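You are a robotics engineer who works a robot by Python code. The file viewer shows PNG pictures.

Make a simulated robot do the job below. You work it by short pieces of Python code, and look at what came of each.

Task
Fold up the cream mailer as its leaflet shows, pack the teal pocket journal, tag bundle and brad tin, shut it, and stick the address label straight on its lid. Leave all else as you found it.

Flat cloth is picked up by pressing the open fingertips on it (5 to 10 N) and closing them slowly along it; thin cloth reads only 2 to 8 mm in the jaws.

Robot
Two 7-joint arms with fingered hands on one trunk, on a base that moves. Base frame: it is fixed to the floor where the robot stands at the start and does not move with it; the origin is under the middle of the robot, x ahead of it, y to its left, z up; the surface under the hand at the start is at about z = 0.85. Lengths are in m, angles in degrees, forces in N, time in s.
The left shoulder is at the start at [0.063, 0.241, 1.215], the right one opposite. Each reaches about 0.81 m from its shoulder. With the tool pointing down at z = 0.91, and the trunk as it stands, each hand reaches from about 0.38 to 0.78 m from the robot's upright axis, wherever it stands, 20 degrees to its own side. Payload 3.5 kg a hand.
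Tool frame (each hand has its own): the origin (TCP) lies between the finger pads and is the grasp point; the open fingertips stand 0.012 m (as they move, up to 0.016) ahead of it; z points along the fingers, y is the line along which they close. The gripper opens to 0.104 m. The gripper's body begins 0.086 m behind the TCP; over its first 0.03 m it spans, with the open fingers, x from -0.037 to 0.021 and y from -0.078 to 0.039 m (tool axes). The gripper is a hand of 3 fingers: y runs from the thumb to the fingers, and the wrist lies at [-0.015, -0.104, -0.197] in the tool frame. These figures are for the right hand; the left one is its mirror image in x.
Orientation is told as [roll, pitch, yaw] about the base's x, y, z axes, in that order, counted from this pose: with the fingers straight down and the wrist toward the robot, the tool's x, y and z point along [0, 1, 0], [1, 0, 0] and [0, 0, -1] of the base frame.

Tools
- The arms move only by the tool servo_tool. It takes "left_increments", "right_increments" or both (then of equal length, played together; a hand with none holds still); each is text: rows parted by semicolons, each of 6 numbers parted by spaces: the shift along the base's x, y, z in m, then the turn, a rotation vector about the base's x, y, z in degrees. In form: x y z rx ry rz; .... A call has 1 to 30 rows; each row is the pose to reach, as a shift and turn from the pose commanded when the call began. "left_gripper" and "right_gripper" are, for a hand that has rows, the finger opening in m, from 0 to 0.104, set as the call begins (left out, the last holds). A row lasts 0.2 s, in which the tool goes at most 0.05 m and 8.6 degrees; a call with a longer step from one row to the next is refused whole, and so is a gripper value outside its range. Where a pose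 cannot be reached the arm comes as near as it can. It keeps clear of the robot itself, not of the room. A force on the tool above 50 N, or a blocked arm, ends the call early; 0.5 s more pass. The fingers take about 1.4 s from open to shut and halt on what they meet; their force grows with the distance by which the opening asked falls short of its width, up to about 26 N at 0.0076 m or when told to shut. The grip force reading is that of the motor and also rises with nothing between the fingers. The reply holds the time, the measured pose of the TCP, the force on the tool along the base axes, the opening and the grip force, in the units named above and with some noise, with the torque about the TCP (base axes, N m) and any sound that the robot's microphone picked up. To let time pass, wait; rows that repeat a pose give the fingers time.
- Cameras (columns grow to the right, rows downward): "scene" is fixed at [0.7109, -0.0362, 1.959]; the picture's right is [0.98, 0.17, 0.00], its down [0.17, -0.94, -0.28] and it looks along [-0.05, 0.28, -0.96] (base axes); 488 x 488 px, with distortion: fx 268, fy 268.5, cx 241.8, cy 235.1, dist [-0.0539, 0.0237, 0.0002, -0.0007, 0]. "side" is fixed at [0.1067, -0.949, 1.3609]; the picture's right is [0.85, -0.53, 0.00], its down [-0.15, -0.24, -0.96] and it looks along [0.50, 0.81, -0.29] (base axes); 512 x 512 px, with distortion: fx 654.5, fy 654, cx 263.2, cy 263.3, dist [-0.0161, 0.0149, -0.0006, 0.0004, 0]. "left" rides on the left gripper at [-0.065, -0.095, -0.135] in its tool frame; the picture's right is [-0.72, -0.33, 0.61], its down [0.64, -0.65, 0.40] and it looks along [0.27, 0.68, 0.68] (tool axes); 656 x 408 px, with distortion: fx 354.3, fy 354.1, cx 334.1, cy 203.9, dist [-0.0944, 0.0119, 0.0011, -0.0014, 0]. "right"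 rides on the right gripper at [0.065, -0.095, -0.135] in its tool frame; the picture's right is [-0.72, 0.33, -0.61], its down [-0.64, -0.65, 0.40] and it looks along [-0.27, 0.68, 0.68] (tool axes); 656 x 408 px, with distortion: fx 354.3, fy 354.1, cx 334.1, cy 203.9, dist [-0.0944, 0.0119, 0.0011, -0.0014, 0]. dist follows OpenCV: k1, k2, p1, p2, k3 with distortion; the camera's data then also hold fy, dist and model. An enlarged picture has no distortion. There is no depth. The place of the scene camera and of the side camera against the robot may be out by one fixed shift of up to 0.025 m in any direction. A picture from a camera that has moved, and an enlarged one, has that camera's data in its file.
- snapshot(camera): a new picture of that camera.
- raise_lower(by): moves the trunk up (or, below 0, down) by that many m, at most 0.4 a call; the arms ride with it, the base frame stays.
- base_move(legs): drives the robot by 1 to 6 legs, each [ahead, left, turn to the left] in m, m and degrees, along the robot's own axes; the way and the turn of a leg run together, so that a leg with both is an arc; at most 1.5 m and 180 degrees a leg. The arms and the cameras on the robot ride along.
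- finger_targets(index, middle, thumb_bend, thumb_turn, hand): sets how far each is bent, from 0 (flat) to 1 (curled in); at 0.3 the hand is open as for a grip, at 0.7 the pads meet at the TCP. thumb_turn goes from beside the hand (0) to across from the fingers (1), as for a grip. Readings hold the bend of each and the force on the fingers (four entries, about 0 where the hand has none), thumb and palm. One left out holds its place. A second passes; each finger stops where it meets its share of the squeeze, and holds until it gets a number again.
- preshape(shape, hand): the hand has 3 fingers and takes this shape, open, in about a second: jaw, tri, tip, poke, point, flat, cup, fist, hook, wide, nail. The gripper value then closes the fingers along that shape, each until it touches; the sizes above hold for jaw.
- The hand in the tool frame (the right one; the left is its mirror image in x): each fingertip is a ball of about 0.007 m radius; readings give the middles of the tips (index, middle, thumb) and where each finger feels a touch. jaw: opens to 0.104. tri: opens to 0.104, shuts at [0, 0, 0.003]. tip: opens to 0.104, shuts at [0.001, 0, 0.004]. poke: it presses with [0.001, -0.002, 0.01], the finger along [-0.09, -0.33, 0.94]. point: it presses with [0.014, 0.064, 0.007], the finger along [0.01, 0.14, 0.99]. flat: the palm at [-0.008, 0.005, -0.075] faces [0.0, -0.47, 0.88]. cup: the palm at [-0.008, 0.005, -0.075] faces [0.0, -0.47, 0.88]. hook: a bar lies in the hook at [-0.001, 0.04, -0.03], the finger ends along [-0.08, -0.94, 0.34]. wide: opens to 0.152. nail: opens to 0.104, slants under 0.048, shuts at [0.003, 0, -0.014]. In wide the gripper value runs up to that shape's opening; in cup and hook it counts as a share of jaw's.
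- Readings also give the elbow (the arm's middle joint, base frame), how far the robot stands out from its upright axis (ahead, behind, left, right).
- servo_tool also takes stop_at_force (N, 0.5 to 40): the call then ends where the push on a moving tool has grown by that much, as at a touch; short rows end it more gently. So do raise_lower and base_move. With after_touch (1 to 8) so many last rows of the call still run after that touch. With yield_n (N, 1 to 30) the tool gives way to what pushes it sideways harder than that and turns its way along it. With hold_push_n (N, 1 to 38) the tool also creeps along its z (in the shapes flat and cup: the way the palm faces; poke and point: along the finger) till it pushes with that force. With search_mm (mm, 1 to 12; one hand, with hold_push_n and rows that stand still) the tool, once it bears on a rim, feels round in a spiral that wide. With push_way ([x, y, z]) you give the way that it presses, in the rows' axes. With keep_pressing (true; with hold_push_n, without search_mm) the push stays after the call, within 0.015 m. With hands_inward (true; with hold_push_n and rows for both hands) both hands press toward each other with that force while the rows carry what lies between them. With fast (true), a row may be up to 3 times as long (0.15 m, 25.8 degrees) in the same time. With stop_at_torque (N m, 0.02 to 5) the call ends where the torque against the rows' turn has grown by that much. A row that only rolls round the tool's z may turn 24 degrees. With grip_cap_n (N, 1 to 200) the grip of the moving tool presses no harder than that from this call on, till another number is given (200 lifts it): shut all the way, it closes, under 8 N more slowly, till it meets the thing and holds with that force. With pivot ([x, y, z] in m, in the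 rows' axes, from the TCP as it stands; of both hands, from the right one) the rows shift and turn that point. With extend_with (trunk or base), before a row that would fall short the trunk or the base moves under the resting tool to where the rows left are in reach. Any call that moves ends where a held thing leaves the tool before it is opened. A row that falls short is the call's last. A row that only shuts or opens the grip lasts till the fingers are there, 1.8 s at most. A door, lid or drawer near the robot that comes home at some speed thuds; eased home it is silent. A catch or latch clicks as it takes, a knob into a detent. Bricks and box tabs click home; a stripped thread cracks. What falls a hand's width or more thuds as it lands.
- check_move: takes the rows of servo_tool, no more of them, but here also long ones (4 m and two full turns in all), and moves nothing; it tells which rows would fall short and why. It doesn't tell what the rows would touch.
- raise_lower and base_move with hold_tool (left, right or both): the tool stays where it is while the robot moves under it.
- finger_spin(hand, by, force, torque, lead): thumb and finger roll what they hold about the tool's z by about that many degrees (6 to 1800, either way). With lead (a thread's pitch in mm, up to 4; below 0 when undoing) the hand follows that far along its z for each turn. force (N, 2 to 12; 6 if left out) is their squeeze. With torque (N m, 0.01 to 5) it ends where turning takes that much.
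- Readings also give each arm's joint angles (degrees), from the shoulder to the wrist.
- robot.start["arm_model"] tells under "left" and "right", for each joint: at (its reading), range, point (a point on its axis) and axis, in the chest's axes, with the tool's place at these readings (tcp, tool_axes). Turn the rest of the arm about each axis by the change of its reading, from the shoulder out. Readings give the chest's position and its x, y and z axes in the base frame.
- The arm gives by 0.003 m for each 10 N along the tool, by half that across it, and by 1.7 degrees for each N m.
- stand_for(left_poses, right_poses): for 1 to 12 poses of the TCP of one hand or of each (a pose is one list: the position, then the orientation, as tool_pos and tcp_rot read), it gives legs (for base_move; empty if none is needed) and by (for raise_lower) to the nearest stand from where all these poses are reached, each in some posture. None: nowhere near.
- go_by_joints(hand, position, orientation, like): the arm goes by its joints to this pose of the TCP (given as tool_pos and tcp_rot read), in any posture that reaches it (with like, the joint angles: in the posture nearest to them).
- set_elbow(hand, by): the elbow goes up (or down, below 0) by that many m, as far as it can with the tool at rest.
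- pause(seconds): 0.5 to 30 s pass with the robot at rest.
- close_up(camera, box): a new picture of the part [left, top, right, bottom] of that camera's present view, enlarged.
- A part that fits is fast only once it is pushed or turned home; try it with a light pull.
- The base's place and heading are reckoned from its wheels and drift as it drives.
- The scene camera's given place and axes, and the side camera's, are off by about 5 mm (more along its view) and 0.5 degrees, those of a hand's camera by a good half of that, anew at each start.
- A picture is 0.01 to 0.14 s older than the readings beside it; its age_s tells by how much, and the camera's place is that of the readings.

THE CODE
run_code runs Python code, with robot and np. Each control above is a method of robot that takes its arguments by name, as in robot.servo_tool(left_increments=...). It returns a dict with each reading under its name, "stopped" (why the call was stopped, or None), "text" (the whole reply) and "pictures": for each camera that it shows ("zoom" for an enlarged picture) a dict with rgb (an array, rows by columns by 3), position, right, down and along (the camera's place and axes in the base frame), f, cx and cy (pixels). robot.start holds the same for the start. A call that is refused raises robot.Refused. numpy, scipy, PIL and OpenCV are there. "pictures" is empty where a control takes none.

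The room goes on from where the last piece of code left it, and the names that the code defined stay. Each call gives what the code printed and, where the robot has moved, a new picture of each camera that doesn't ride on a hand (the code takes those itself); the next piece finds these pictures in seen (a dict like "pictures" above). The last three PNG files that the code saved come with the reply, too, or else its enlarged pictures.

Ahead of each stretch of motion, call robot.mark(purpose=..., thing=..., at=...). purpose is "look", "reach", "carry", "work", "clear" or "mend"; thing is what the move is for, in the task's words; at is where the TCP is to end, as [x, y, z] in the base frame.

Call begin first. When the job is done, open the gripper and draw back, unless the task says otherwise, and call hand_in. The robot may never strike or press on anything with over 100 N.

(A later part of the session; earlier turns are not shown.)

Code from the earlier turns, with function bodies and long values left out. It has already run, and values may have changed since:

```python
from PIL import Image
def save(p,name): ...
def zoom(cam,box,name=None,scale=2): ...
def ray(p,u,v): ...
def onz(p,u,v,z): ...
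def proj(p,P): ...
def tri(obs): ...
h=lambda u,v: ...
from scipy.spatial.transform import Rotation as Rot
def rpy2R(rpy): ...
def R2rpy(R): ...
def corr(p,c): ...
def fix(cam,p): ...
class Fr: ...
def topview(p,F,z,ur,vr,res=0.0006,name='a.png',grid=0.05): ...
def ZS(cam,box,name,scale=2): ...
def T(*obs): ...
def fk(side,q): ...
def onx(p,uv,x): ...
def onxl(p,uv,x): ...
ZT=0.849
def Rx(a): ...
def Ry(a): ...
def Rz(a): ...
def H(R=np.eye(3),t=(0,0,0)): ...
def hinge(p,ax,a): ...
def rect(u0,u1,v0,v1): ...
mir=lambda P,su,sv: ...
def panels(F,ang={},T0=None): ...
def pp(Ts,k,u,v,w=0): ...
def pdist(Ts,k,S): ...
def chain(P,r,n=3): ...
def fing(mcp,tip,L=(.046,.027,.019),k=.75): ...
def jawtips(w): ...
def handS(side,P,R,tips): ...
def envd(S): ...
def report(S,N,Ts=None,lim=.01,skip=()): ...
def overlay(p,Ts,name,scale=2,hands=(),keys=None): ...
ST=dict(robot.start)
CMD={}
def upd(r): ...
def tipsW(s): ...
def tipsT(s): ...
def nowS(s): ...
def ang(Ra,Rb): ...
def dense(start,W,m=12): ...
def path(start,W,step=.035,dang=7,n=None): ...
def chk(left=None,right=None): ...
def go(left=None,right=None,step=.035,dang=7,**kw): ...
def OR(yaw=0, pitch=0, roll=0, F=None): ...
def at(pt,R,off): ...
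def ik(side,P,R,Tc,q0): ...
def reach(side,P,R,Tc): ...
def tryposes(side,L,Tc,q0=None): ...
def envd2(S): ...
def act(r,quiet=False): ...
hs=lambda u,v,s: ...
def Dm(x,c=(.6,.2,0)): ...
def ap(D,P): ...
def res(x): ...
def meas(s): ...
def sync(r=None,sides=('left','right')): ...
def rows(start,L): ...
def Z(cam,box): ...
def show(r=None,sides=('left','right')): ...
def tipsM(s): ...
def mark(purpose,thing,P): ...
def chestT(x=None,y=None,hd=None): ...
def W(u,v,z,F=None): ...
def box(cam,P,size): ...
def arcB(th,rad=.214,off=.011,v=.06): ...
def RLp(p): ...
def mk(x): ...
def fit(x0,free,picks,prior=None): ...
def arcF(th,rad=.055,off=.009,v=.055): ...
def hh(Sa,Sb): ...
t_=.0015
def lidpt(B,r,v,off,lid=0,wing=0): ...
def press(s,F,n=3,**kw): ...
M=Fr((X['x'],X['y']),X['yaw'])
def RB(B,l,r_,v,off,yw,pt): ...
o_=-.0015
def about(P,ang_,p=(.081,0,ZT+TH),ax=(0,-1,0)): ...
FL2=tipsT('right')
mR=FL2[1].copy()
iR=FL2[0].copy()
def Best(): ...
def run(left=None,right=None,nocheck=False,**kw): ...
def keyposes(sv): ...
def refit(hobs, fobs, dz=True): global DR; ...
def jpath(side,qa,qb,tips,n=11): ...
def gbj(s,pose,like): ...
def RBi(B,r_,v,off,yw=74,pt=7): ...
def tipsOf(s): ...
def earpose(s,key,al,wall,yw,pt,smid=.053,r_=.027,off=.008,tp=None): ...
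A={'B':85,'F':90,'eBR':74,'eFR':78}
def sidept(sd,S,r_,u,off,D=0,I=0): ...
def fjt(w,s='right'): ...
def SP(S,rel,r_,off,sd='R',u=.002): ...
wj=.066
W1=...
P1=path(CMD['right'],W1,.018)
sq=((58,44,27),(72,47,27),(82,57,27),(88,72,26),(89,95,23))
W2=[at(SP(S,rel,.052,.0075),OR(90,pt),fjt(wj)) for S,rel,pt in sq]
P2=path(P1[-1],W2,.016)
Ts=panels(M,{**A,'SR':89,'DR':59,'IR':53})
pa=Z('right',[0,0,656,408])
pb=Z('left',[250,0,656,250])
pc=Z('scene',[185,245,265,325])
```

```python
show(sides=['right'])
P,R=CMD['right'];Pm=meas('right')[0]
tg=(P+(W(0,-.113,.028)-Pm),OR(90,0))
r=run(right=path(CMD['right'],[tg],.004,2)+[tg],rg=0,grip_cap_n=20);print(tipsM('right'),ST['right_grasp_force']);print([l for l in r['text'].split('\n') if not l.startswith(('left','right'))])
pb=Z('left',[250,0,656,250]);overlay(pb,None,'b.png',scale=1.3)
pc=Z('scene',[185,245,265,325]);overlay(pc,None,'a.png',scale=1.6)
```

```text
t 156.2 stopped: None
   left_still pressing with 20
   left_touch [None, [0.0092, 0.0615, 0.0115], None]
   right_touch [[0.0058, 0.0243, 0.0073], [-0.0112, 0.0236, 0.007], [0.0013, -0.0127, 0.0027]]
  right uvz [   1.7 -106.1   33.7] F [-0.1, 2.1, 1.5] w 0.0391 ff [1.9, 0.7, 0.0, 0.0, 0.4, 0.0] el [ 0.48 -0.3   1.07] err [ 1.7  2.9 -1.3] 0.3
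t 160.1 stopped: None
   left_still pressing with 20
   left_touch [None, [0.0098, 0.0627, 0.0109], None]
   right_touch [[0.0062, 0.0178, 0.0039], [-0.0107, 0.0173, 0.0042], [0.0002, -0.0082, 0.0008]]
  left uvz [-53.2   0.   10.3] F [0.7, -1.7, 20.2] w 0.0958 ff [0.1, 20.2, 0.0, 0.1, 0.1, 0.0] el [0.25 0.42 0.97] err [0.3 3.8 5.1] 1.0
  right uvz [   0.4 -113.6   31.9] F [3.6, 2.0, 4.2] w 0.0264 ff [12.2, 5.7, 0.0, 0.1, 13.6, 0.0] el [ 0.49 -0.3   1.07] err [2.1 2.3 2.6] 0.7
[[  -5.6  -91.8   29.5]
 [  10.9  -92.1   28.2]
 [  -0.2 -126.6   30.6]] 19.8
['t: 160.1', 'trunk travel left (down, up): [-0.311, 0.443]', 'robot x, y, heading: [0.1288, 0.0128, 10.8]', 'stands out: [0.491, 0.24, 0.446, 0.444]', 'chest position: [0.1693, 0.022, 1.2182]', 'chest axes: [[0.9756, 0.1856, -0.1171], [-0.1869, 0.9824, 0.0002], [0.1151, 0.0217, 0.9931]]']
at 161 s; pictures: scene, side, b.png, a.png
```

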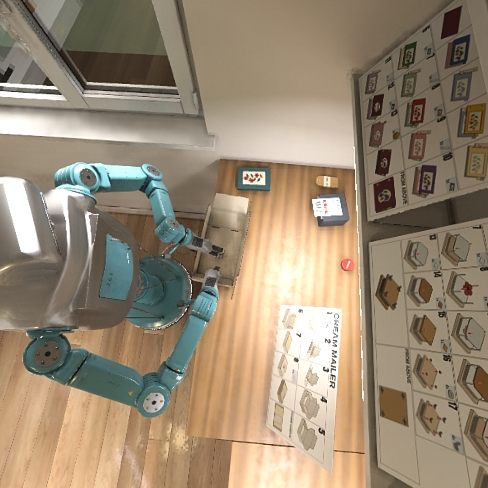

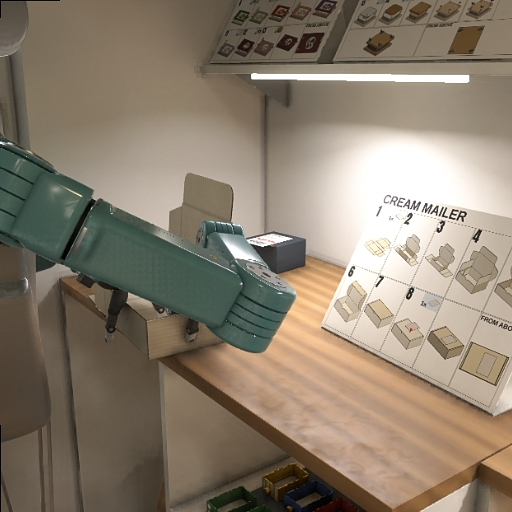

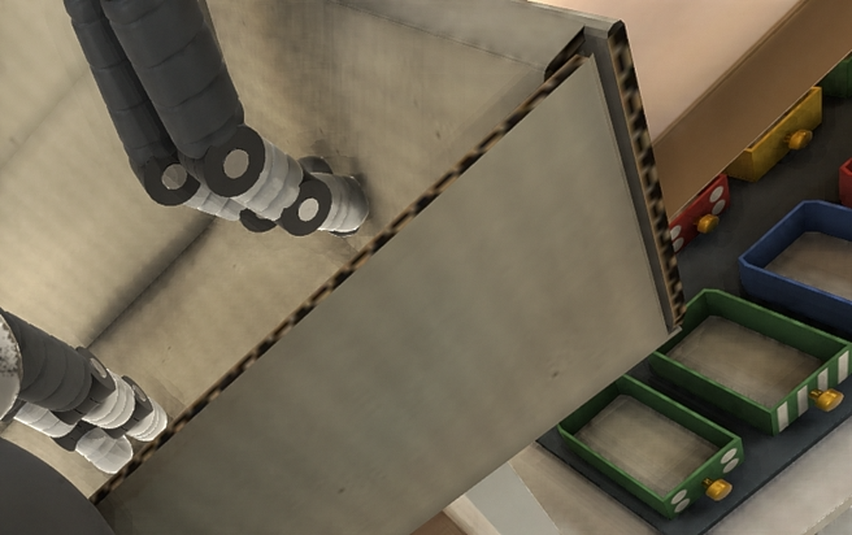

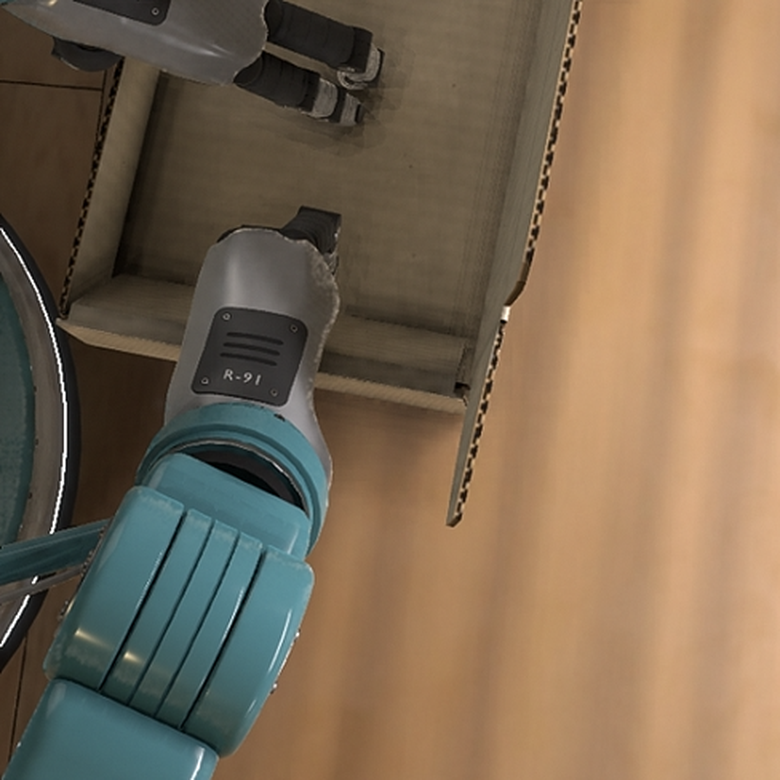

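```python
P,R=CMD['right'];tg=(P+M.R@[0,-.001,.003],R)
r=run(right=[tg,tg,tg],rg=0,grip_cap_n=200);print(tipsM('right'),ST['right_grasp_force'])
```

```text
t 163.6 stopped: None
   left_mean force [-1.34, -1.87, 20.67]
   left_still pressing with 20
   left_touch [None, [0.0087, 0.0627, 0.0108], None]
   right_mean force [5.03, 4.28, 0.66]
   right_touch [[0.0064, 0.0176, 0.0045], [-0.0112, 0.0175, 0.0042], [-0.0004, -0.0069, 0.0013]]
  left uvz [-53.1   0.   10.3] F [-0.5, -2.1, 20.9] w 0.0958 ff [0.0, 20.7, 0.0, 0.0, 0.0, 0.1] el [0.25 0.42 0.97] err [0.4 3.8 5.1] 1.0
  right uvz [   0.6 -113.9   32.3] F [5.0, 5.3, 0.6] w 0.0237 ff [14.9, 7.7, 0.0, 0.0, 17.3, 0.1] el [ 0.48 -0.3   1.07] err [ 2.3  3.  -0. ] 0.7
[[  -5.4  -92.1   29.9]
 [  11.1  -92.4   28.6]
 [   1.  -125.6   31.1]] 26.0
at 164 s; pictures: scene, side
```

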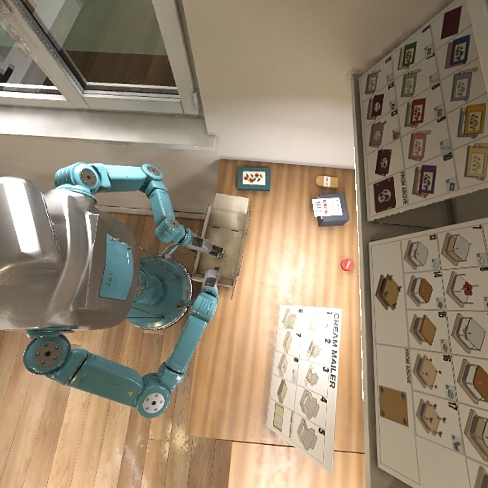

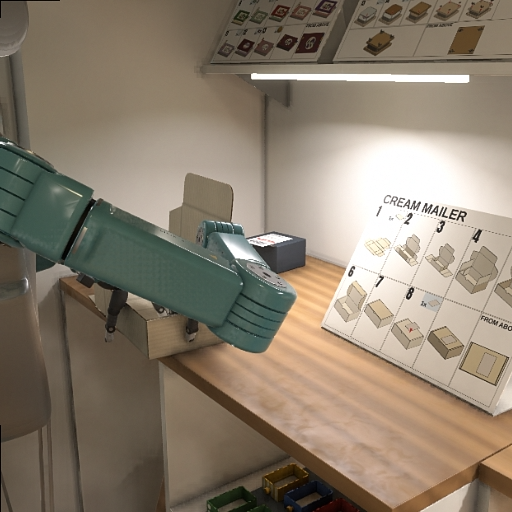

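```python
def ZG(cam,box,name,scale=2,gain=1.):
    p=Z(cam,box);a=np.asarray(p['rgb']).astype(float);a=np.clip(a*gain,0,255).astype(np.uint8)
    im=Image.fromarray(a);im.resize((int(im.width*scale),int(im.height*scale)),Image.LANCZOS).save(name);return p
pc=ZG('scene',[192,255,240,303],'a.png',2,1.7)
pb=ZG('left',[470,0,580,70],'b.png',1.5,1.3)
pa=ZG('right',[0,0,656,408],'c.png',1.5,1.2)
```

```text
at 167 s; pictures: a.png, b.png, c.png
```

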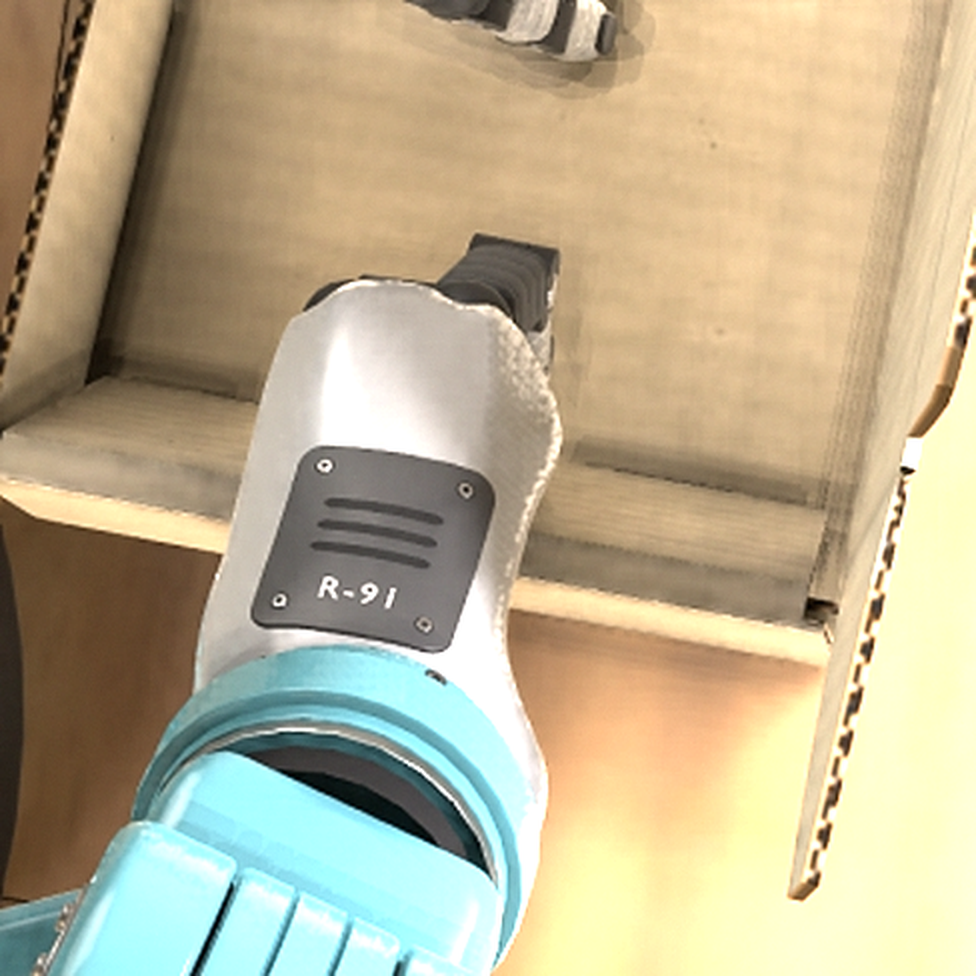

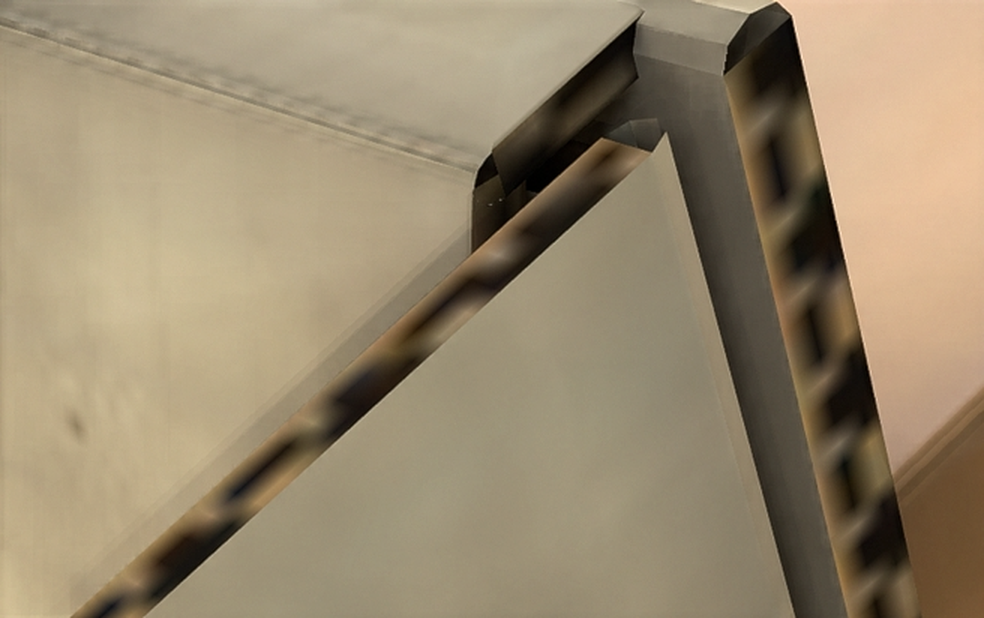

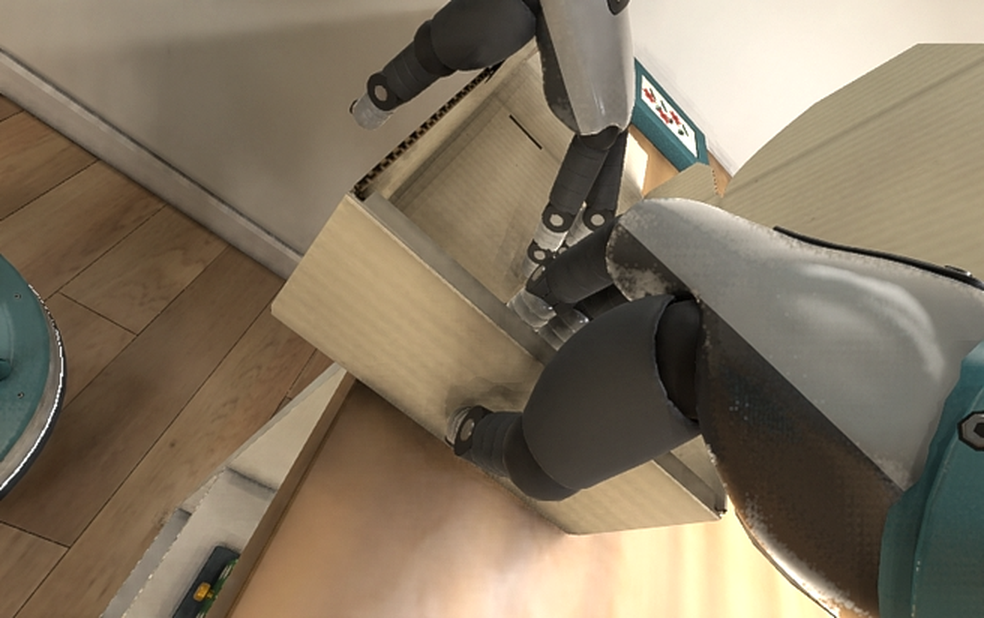

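```python
def onplane(p,uv,s_,axis,val):
    o,d=ray(p,*hs(*uv,s_));o=M.l(o)-[0,0,ZT];d=d@M.R;return ((o+d*(val-o[axis])/d[axis])*1000).round(1)
for n,uv in dict(strip_out_top=(641,12),strip_in_top=(490,150),strip_out_bot=(636,78),strip_in_bot=(510,185),panel_top=(474,178),panel_low=(471,250)).items(): print(n,onplane(pb,uv,1.5,0,-.074))
for n,uv in dict(side_top_out=(793,14),side_top_in=(724,72),side_low_in=(848,617),side_low_out=(921,617)).items(): print(n,onplane(pb,uv,1.5,0,-.080))
for n,uv,z in(('low f',(108,377),.006),('low b',(820,512),.006),('top f',(3,436),.078),('top b',(808,600),.078),('out b',(825,632),.08),('foot b',(825,665),0)): print(n,onplane(pc,uv,2,2,z))
```

```text
strip_out_top [ -74.  -119.2   71.6]
strip_in_top [ -74.  -113.    71.6]
strip_out_bot [ -74.  -118.4   69.4]
strip_in_bot [ -74.  -113.2   69.7]
panel_top [ -74.  -112.2   71.1]
panel_low [ -74.  -111.2   68.7]
side_top_out [ -80.  -120.1   71.9]
side_top_in [ -80.  -117.5   72.1]
side_low_in [ -80.  -116.9   45.4]
side_low_out [ -80.  -119.6   42.4]
low f [-73.  -92.8   6. ]
low b [ 71.5 -93.1   6. ]
top f [ -76.3 -115.3   78. ]
top b [  76.1 -117.6   78. ]
out b [  80.4 -122.9   80. ]
foot b [  77.9 -121.7    0. ]
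at 167 s; pictures: none, as the robot has not moved
```

```python
P,R=CMD['right'];th=tipsW('right')[2]
def rot_about(pose,pt,Rm): return (pt+Rm@(pose[0]-pt),Rm@pose[1])
uax=M.R[:,0]
def Ru(a): return Rot.from_rotvec(M.R[:,0]*np.radians(a)).as_matrix()
L=[rot_about((P,R),th,Ru(a)) for a in(3,6,9,12)]
r=run(right=L);print(tipsM('right'),ST['right_grasp_force'],ST['right_ft_torque'])
```

```text
t 170.6 stopped: None
   left_still pressing with 20
   left_touch [None, [0.0101, 0.0622, 0.0107], [-0.0097, -0.0251, -0.0645]]
   right_touch [[0.0057, 0.0077, 0.0008], [-0.0106, 0.0089, 0.0008], [0.0006, -0.0008, 0.0017]]
  left uvz [-53.3  -0.1  10.3] F [-1.0, -1.6, 22.1] w 0.0958 ff [0.1, 20.5, 0.0, 0.0, 0.7, 0.1] el [0.25 0.42 0.97] err [0.2 3.7 5.1] 1.0
  right uvz [   0.3 -118.7   30.3] F [1.2, -2.3, 0.2] w 0.0163 ff [10.3, 5.6, 0.1, 0.0, 19.4, 0.1] el [ 0.46 -0.33  1.05] err [ 1.9 -1.4 -3.8] 0.5
[[  -6.  -105.7   30.8]
 [  11.5 -105.1   31.6]
 [  -1.  -125.2   29.5]] 26.8 [-0.14, 0.0, 0.01]
at 171 s; pictures: scene, side
```

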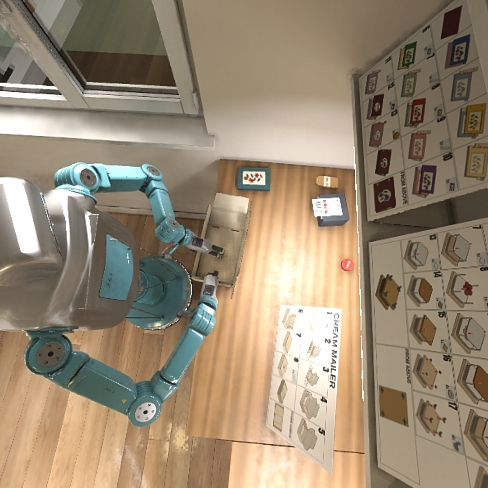

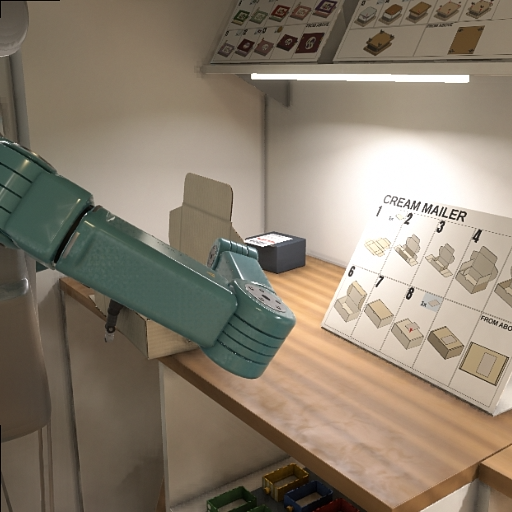

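```python
print([l for l in r['text'].split('\n') if not l.startswith(('left','right','chest','trunk','robot','stands'))])
P,R=CMD['right'];th=tipsW('right')[2]
L=[rot_about((P,R),th,Ru(a)) for a in(-4,-8,-12,-16)]
r=run(right=L);print(tipsM('right'),ST['right_grasp_force'],ST['right_ft_torque'])
def extra(r): return [l for l in r['text'].split('\n') if not l.startswith(('left','right','chest','trunk','robot','stands','t:'))]
print(extra(r))
pc=ZG('scene',[192,255,240,303],'a.png',1.6,1.7)
pb=ZG('left',[470,0,580,70],'b.png',1.2,1.3)
```

```text
['t: 170.6']
t 173.9 stopped: None
   left_still pressing with 20
   left_touch [None, [0.0091, 0.0624, 0.0108], None]
   right_touch [[0.0057, 0.0083, 0.002], [-0.0111, 0.0082, 0.0007], [0.0009, -0.0013, 0.0002]]
  left uvz [-52.7   0.3  11. ] F [-0.4, -0.7, 20.2] w 0.0997 ff [0.1, 20.5, 0.1, 0.0, 0.0, 0.0] el [0.25 0.42 0.97] err [0.8 4.1 5.8] 1.2
  right uvz [  -0.5 -117.7   31.4] F [2.4, -4.1, 0.0] w 0.0148 ff [11.0, 5.8, 0.1, 0.1, 20.3, 0.0] el [ 0.49 -0.29  1.08] err [ 1.1 -1.3 -0.3] 0.3
[[  -6.  -105.8   28. ]
 [  10.8 -104.2   29.1]
 [  -1.8 -124.2   32.3]] 25.4 [0.04, -0.02, 0.0]
[]
at 174 s; pictures: scene, side, a.png, b.png
```

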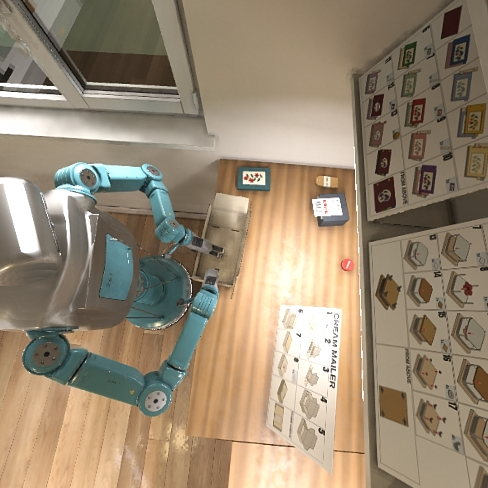

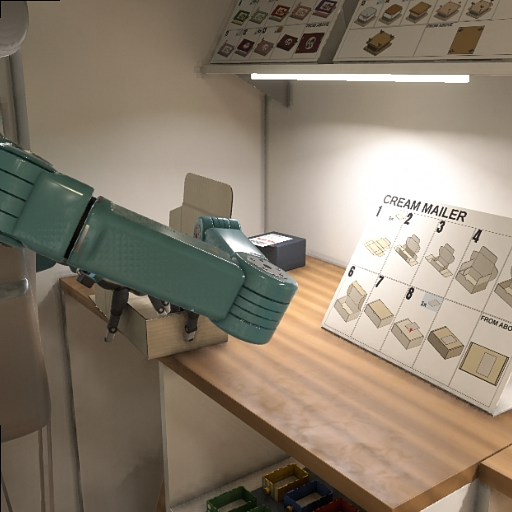

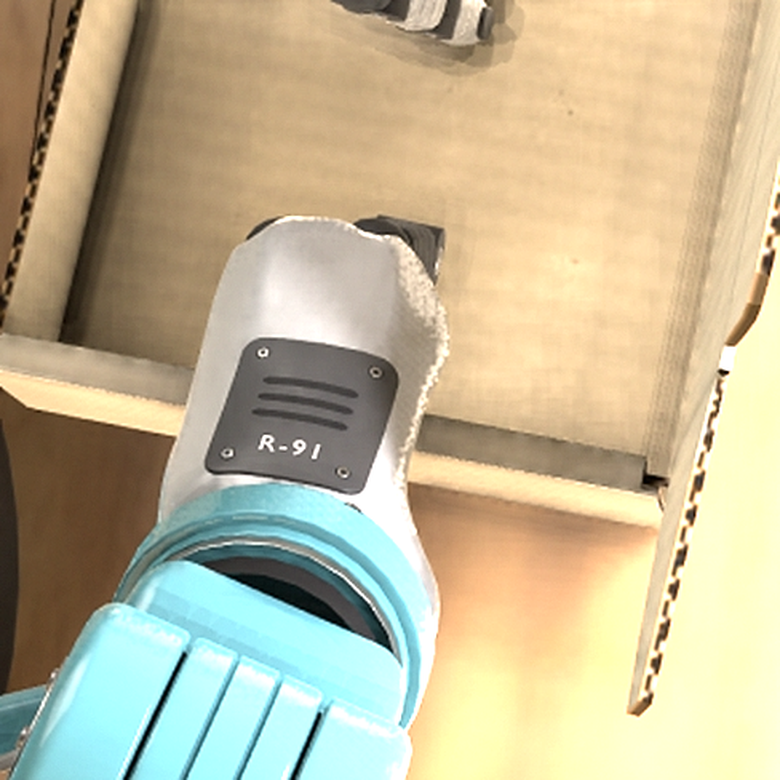

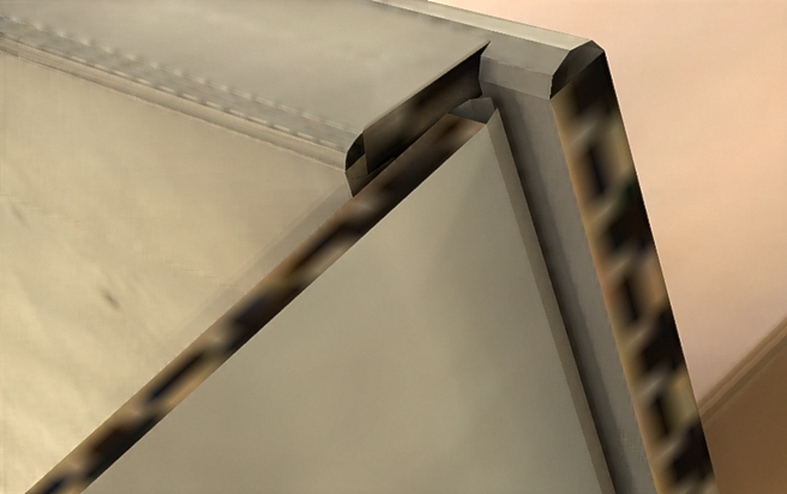

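```python
P,R=CMD['right']
r=run(right=[(P,OR(90,-2)),(P,OR(90,0)),(P,OR(90,0))],rg=.035);print(tipsM('right'),extra(r))
pc=ZG('scene',[192,255,240,303],'a.png',1.6,1.7)
pb=ZG('left',[380,0,600,140],'b.png',1.5,1.3)
```

```text
t 174.9 stopped: None
   left_still pressing with 20
   left_touch [None, [0.0094, 0.0615, 0.011], None]
   heard click, click, click, click
  left uvz [-53.1  -0.1  11.3] F [-0.4, -0.5, 20.6] w 0.1022 ff [0.0, 20.7, 0.0, 0.0, 0.0, 0.1] el [0.25 0.42 0.97] err [0.4 3.7 6.1] 0.9
  right uvz [   0.  -116.8   30.8] F [0.0, 0.1, 0.7] w 0.0309 ff [0.0, 0.0, 0.1, 0.1, 0.0, 0.0] el [ 0.49 -0.3   1.07] err [ 1.7 -0.4 -0.9] 0.2
[[  -5.7  -94.7   28. ]
 [  11.1  -94.8   27.6]
 [   0.1 -136.    29.1]] ['heard: click, click, click, click']
at 175 s; pictures: scene, side, a.png, b.png
```

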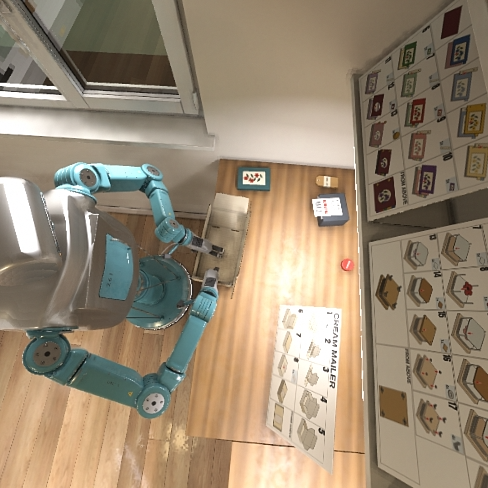

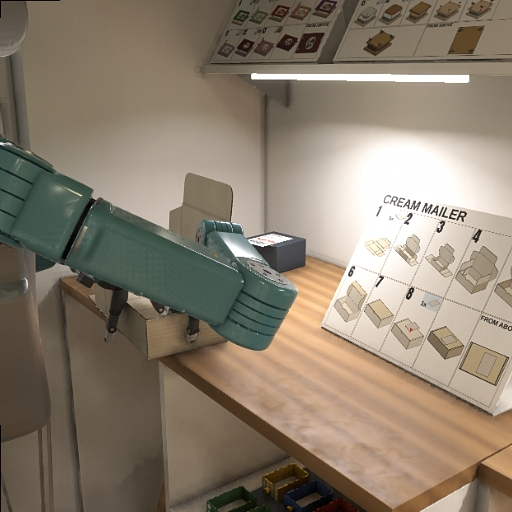

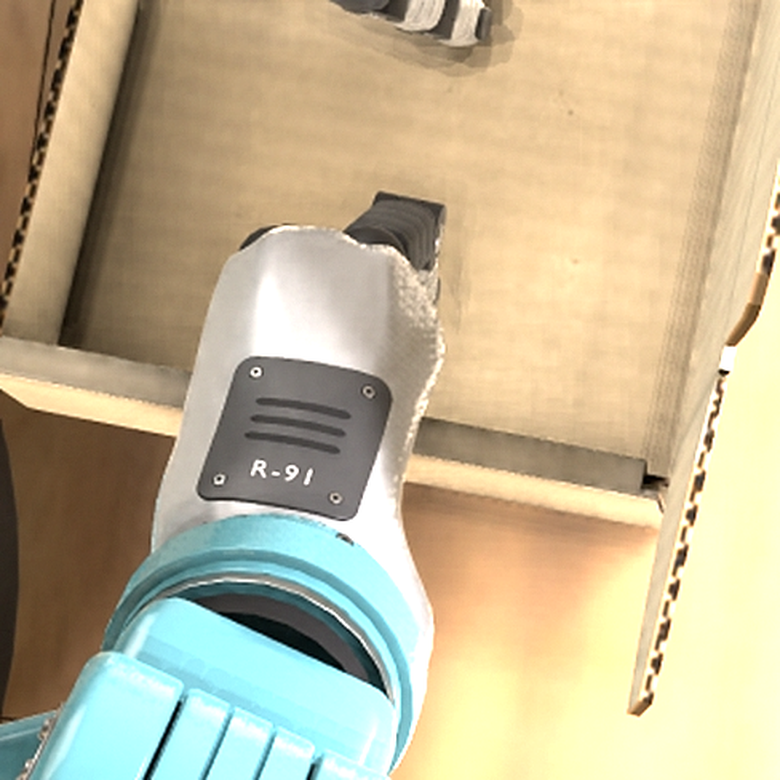

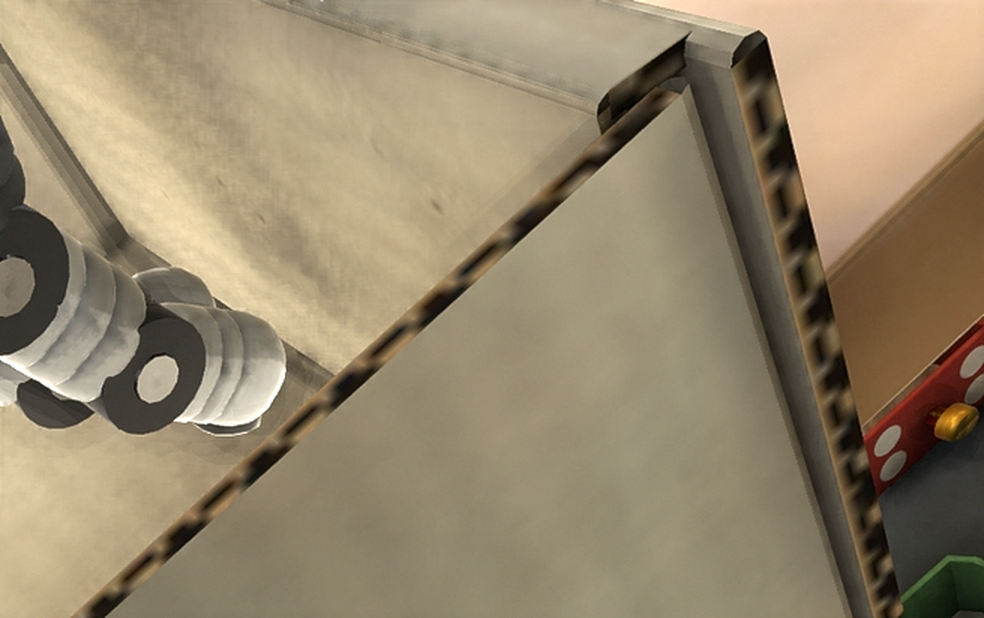

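```python
A={'B':88,'F':90,'eBR':90,'eFR':90,'SR':90,'DR':90,'IR':90}
ex=lambda y:.482+(.635-y)*.094
M3=Fr((ex(-.04)+.043,-.04),8.0)
sync(sides=['right'])
Rg=(W(.012,-.116,.032),OR(90))
Tm=H(M3.R,M3.o)@np.linalg.inv(H(M.R,M.o));Rt=(ap(Tm,Rg[0]),Tm[:3,:3]@Rg[1])
PLm,RLm=meas('left')
WL=[(W(-.054,.005,.06),OR(0)),(W(-.05,.03,.115),OR(-10)),(W(-.02,.10,.125),OR(-45)),(W(.085,.335,.085,M3),OR(-88,5,F=M3))]
PL=path(CMD['left'],WL,.03,6.5);n=len(PL);k=4
PR=[Rg]*k+path(Rg,[Rt],n=n-k)
for a,b in zip(PL,PR):
    Tb=H(b[1],b[0])@np.linalg.inv(H(Rg[1],Rg[0]));Ts={k_:Tb@v for k_,v in panels(M,A).items()}
    print(report(*handS('left',*a,jawtips(.104)),Ts,.02),hh(handS('left',*a,jawtips(.104)),handS('right',*b,jawtips(.01)))[0],end=' | ')
print(n,chk(left=PL,right=PR))
```

```text
{'F': ('thumb', 15)} 56 | {} 62 | {} 70 | {} 82 | {} 111 | {} 141 | {} 170 | {} 199 | {} 224 | {} 245 | {} 265 | {} 284 | {} 304 | {} 323 | {} 343 | 15 every row is in reach
left fingertips at the last pose, as now bent (base frame): [[0.627, 0.245, 0.928], [0.644, 0.247, 0.927], [0.612, 0.361, 0.924]]
right fingertips at the last pose, as now bent (base frame): [[0.603, -0.137, 0.88], [0.62, -0.135, 0.88], [0.614, -0.177, 0.881]]
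at 175 s; pictures: scene, side
```

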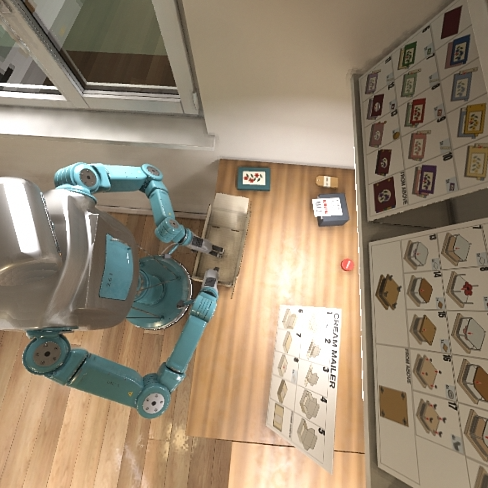

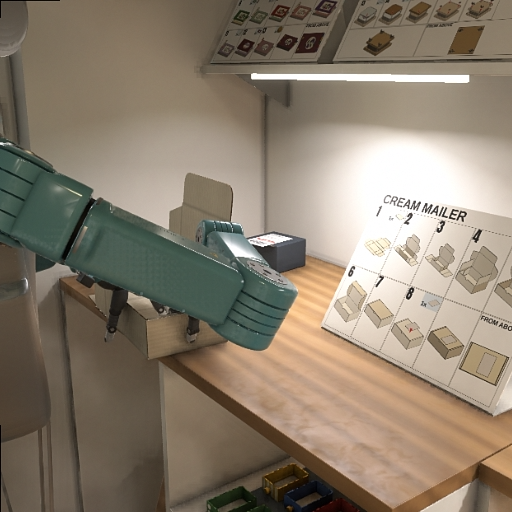

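```python
mark('reach','cream mailer',Rg[0])
r=run(right=path(CMD['right'],[Rg],.007),quiet=True)
r=run(right=[Rg],rg=0,grip_cap_n=14);print(tipsM('right'))
mark('carry','cream mailer',Rt[0])
r=run(left=PL[:k],lg=.104,quiet=True)
r=run(left=PL[k:]+[PL[-1]],right=PR[k:]+[PR[-1]]);M=M3
print(ST['stands out'],ST['left_joint angles'],ST['right_joint angles'])
pc=Z('scene',[175,230,315,370]);overlay(pc,panels(M,A),'a.png')
```

```text
t 177.5 stopped: None
   left_mean force [0.19, -0.64, 20.57]
   left_still pressing with 20
   left_touch [None, [0.0084, 0.0623, 0.0104], None]
   right_mean force [-0.24, 0.39, 0.03]
   right_touch [[0.0056, 0.0047, 0.0036], [-0.0109, 0.005, 0.0038], [0.0003, -0.0036, 0.0032]]
  left uvz [-52.8   0.2  11.1] F [-0.2, -1.5, 19.8] w 0.102 ff [0.0, 19.9, 0.0, 0.1, 0.1, 0.1] el [0.25 0.42 0.97] err [0.7 4.  5.9] 1.1
  right uvz [  12.1 -115.1   33. ] F [-0.6, 1.0, 0.1] w 0.0048 ff [8.4, 5.2, 0.0, 0.0, 13.0, 0.0] el [ 0.49 -0.3   1.07] err [0.1 0.9 1. ] 0.2
[[   6.4 -104.5   29.4]
 [  23.2 -104.3   29.5]
 [  11.8 -124.3   29.2]]
t 182.3 stopped: None
   right_touch [[0.0055, 0.0047, 0.0048], [-0.0107, 0.0049, 0.0047], [-0.0001, -0.0049, 0.0031]]
  left uvz [ 51.7 119.6  78.4] F [-0.2, 0.4, 0.1] w 0.102 ff [0.0, 0.0, 0.0, 0.0, 0.1, 0.1] el [0.34 0.44 1.07] err [-2.2  4.7 -6.6] 2.5
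  right uvz [  45.2 -341.    34.2] F [-0.1, 0.3, -0.8] w 0.0039 ff [9.0, 5.0, 0.0, 0.0, 13.8, 0.1] el [ 0.42 -0.43  1.12] err [-3.   1.   2.2] 0.1
[0.603, 0.24, 0.453, 0.562] [59.6, 30.4, -37.7, 71.1, 85.7, -89.0, -65.6] [57.2, 60.3, -61.9, 96.7, 103.3, -65.4, -63.1]
at 182 s; pictures: scene, side, a.png
```

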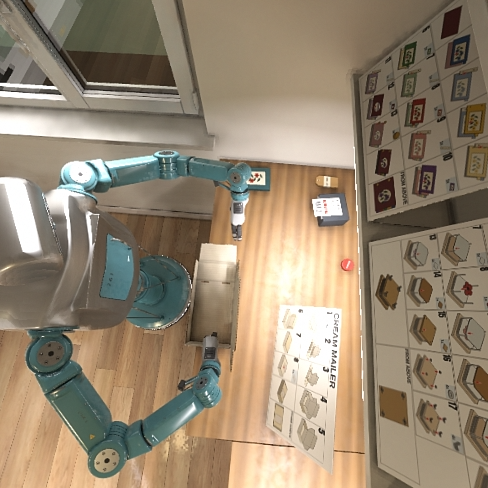

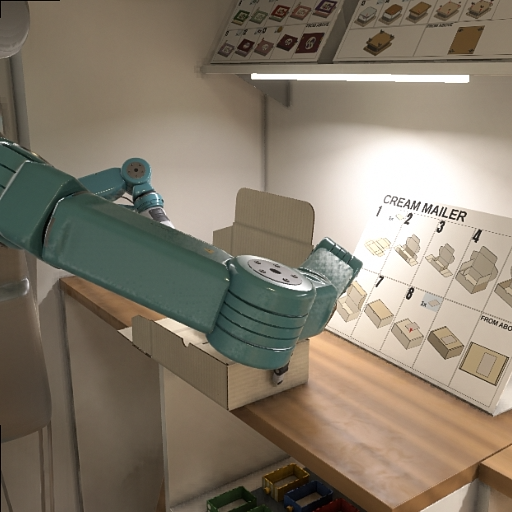

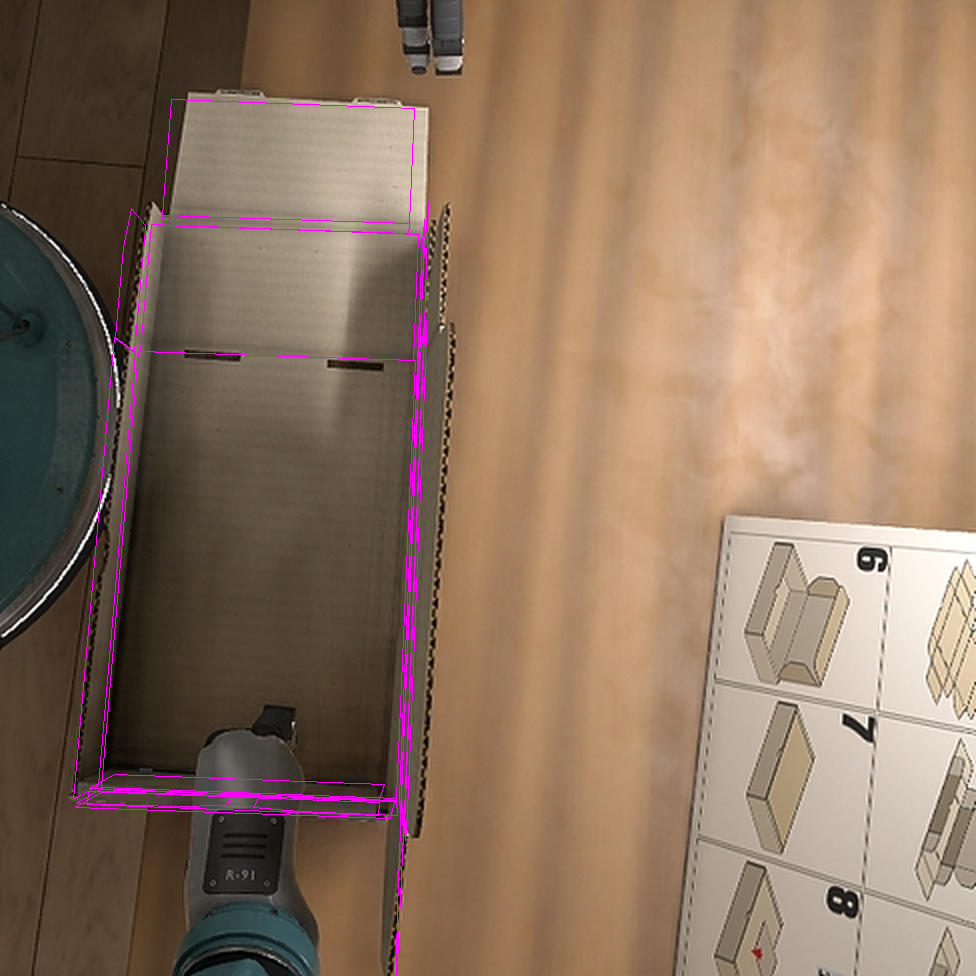

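```python
pk=[(pc,(188,94),2,'IL',(-.074,.2715,t_)),(pc,(428,108),2,'IL',(.074,.2715,t_)),(pc,(212,355),2,'base',(-.042,.1145,t_)),(pc,(355,365),2,'base',(.042,.1145,t_)),(pc,(151,204),2,'eFL',(-.135,.1925,0)),(pc,(447,204),2,'wL',(.278,.174,0)),(pc,(389,820),2,'base',(.081,-.121,o_))]
X=fit(dict(x=M.o[0],y=M.o[1],yaw=M.yaw,**A),['x','y','yaw','B','F'],pk);M=Fr((X['x'],X['y']),X['yaw']);sync()
print(M.l([[ex(y),y,0] for y in (.35,.25,0,-.15)]),tipsM('right'))
Rh=(W(.012,-.102,.024),OR(90,-6))
Ts=panels(M,A);print(report(*handS('right',*Rh,jawtips(.104)),Ts,.02))
```

```text
{'x': 0.5884, 'y': -0.0383, 'yaw': 6.1, 'B': 87.1, 'F': 94.7} [ -1.  -1.   1.   1.  -0.   1.  -0.   1.   0.  -1.  -0.   1.   1. -16.]
[[-0.0377  0.3946  0.    ]
 [-0.0391  0.2942  0.    ]
 [-0.0423  0.0431  0.    ]
 [-0.0443 -0.1075  0.    ]] [[   5.9 -107.    30.6]
 [  24.4 -106.3   29.9]
 [  13.4 -126.    31.3]]
{'table': ('middle', 7), 'base': ('middle', 4), 'SR': ('thumb', 12), 'DR': ('thumb', 12), 'IR': ('thumb', 19), 'wR': ('wrist', 12)}
at 182 s; pictures: none, as the robot has not moved
```

```python
mark('work','cream mailer',Rh[0])
r=run(right=[CMD['right']],rg=.104,grip_cap_n=200,quiet=True)
r=run(right=path(CMD['right'],[Rh],.007,3),quiet=True)
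r=press('right',18,4);print(tipsM('right'))
r=act(robot.finger_targets(index=0,middle=0,thumb_bend=0,thumb_turn=0,hand='left'),quiet=True);print(ST['left_fingertips'],ST['left_bend'],tipsM('left'))
pb=Z('left',[0,0,656,408]);overlay(pb,Ts,'b.png',scale=1.5,keys=['base','SL','IL','eFL','eBL'])
pa=Z('right',[0,0,656,408]);overlay(pa,Ts,'a.png',scale=1.5,keys=['base','SL','IL','eFL','eBL'])
```

```text
t 189.5 stopped: None
   left_mean force [0.18, 0.38, 0.15]
   right_mean force [-0.35, -1.18, 8.61]
   right_still pressing with 18
   right_touch [None, [-0.008, 0.0614, 0.0108], None]
  left uvz [ 71.4 342.1  78.3] F [-0.3, 0.1, 0.1] w 0.102 ff [0.0, 0.0, 0.0, 0.0, 0.0, 0.1] el [0.34 0.44 1.07] err [-0.9  1.2 -0.1] 0.1
  right uvz [ 14.4 -99.7  17.4] F [-0.2, -2.5, 16.6] w 0.0973 ff [0.0, 16.8, 0.1, 0.0, 0.0, 0.1] el [ 0.43 -0.42  1.11] err [0. 0. 0.] 0.0
[[   9.2  -42.6    8.9]
 [  25.2  -42.3   10.3]
 [  14.1 -159.5   21. ]]
[[-0.012, 0.0958, -0.0247], [0.0109, 0.1056, -0.0187], [-0.0603, -0.0738, -0.0209]] [0.0, 0.0, 0.09, 0.57] [[ 67.8 246.1 107.3]
 [ 91.4 237.9 101.8]
 [  5.9 410.9  95.7]]
at 192 s; pictures: scene, side, b.png, a.png
```

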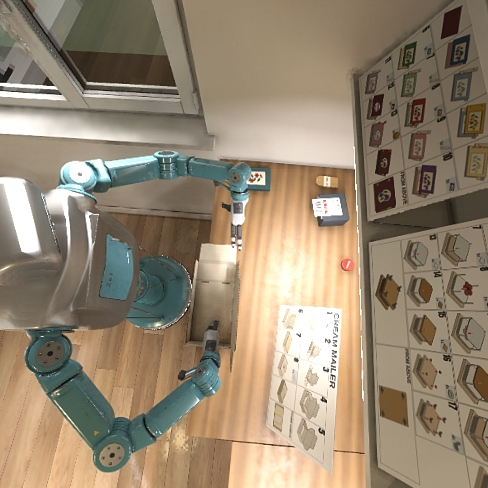

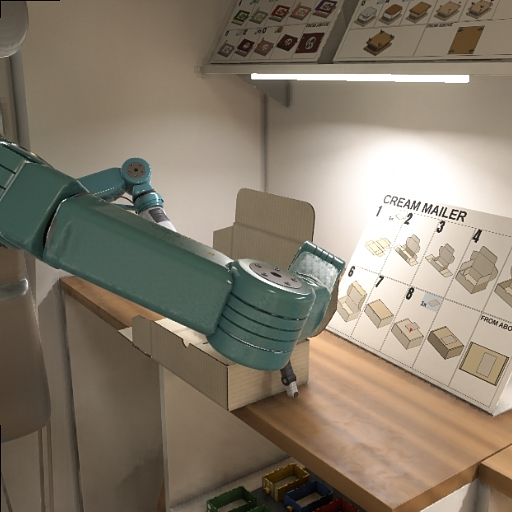

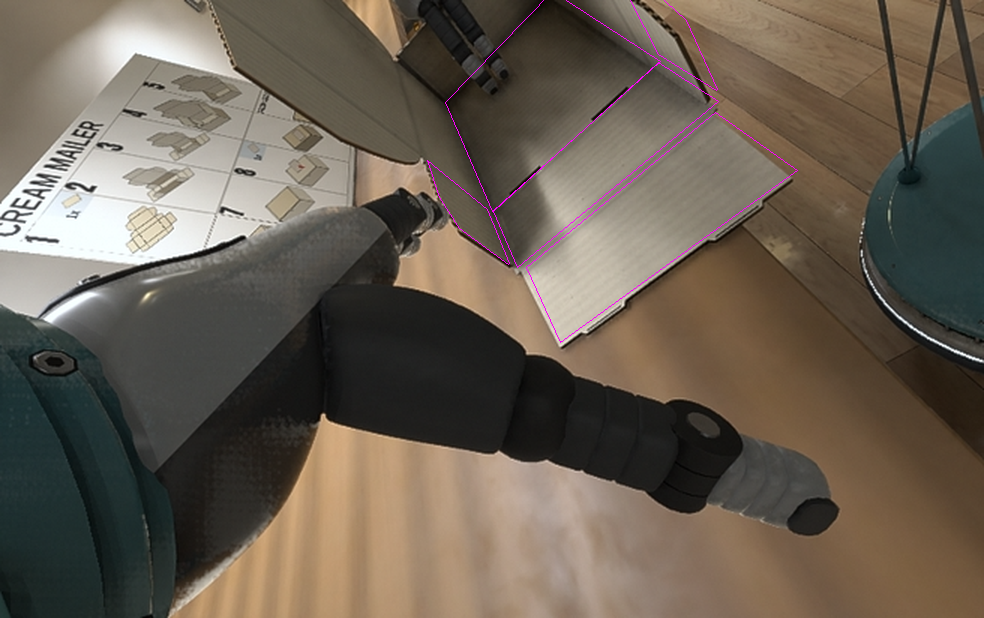

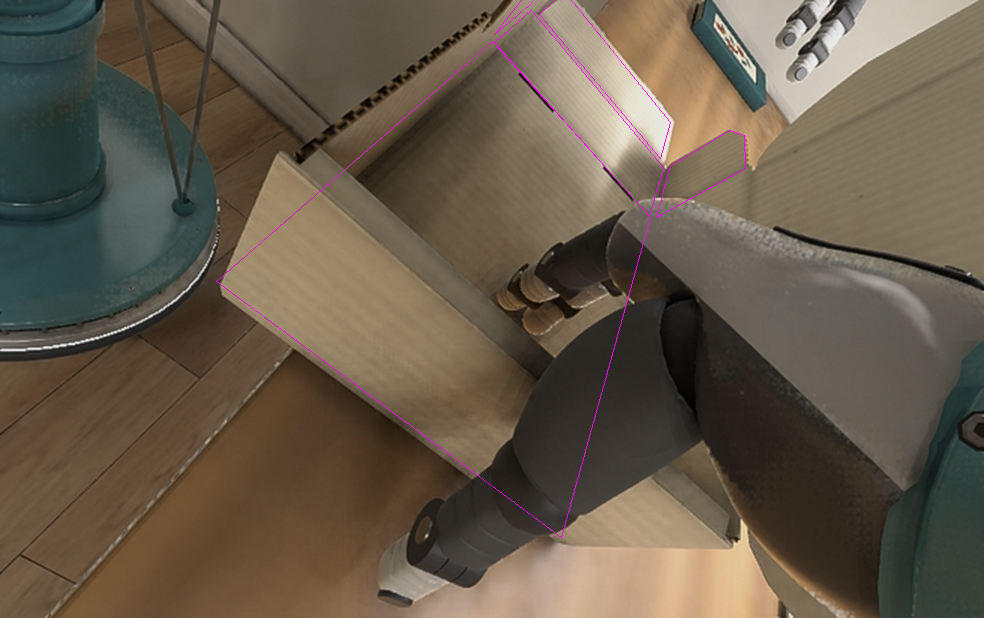

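```python
sync(sides=['left'])
iL=iR*[-1,1,1];mL=mR*[-1,1,1];tpL=(iL,mL)
A.update(B=87,F=92)
W1=[at(W(.122,.222,.06),OR(-89,5),mL),earpose('left','eBL',0,87,-91,5,smid=.078,off=.017,tp=tpL),earpose('left','eBL',0,87,-92,5,smid=.055,off=.014,tp=tpL)]
P1=path(CMD['left'],W1,.025);Ts=panels(M,A)
for a in P1: print(report(*handS('left',*a,FL2),Ts,.012),end='')
als=((12,92),(35,90),(60,86),(85,80),(105,73),(120,66),(133,60))
W2=[earpose('left','eBL',al,89,-yw,5,smid=.055,tp=tpL) for al,yw in als]
P2=path(P1[-1],W2,.014)
for (al,_),a in list(zip(als,W2))[-2:]: print(al,report(*handS('left',*a,FL2),panels(M,{**A,'B':89,'eBL':al}),.015),hh(nowS('right'),handS('left',*a,FL2)))
W3=[earpose('left','eBL',105,88,-70,5,tp=tpL),at(W(.005,.178,.03),OR(-80,3),mL)]
P3=path(P2[-1],W3,.025)
mark('reach','cream mailer',P1[-1][0]);r=run(left=P1,quiet=True);print(ST['left_bend'])
mark('work','cream mailer',P2[-1][0]);r=run(left=P2);print(tipsM('left'))
mark('clear','cream mailer',P3[-1][0]);r=run(left=P3,quiet=True)
pc=Z('scene',[185,238,265,318]);overlay(pc,panels(M,{**A,'eBL':84}),'b.png',keys=['B','eBL','eFL','F'],scale=1.6)
```

```text
{}{}{}{}{}{'eBL': ('index', 7)}120 {'eBL': ('middle', 1)} (129, 'middle', 'middle')
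133 {'eBL': ('middle', 1)} (118, 'middle', 'index')
[0.0, 0.0, 0.06, 0.17]
t 196.3 stopped: None
   left_touch [None, [0.0153, 0.1156, -0.0227], None]
   right_still pressing with 18
   right_touch [None, [-0.0077, 0.0613, 0.0115], None]
  left uvz [-21.6 180.7   1.5] F [-1.6, 1.6, -0.7] w 0.1665 ff [0.0, 1.4, 0.0, 0.1, 0.1, 0.0] el [0.27 0.4  0.97] err [-1.4 -0.1  1.2] 0.3
  right uvz [  14.7 -102.9   19. ] F [-1.0, -5.4, 18.4] w 0.0985 ff [0.0, 18.7, 0.1, 0.0, 0.0, 0.0] el [ 0.43 -0.42  1.11] err [ 0.5 -2.8  6.2] 0.4
[[  14.9   94.1   34.7]
 [  42.1   95.2   32.9]
 [-140.5  172.3   85.1]]
at 198 s; pictures: scene, side, b.png
```

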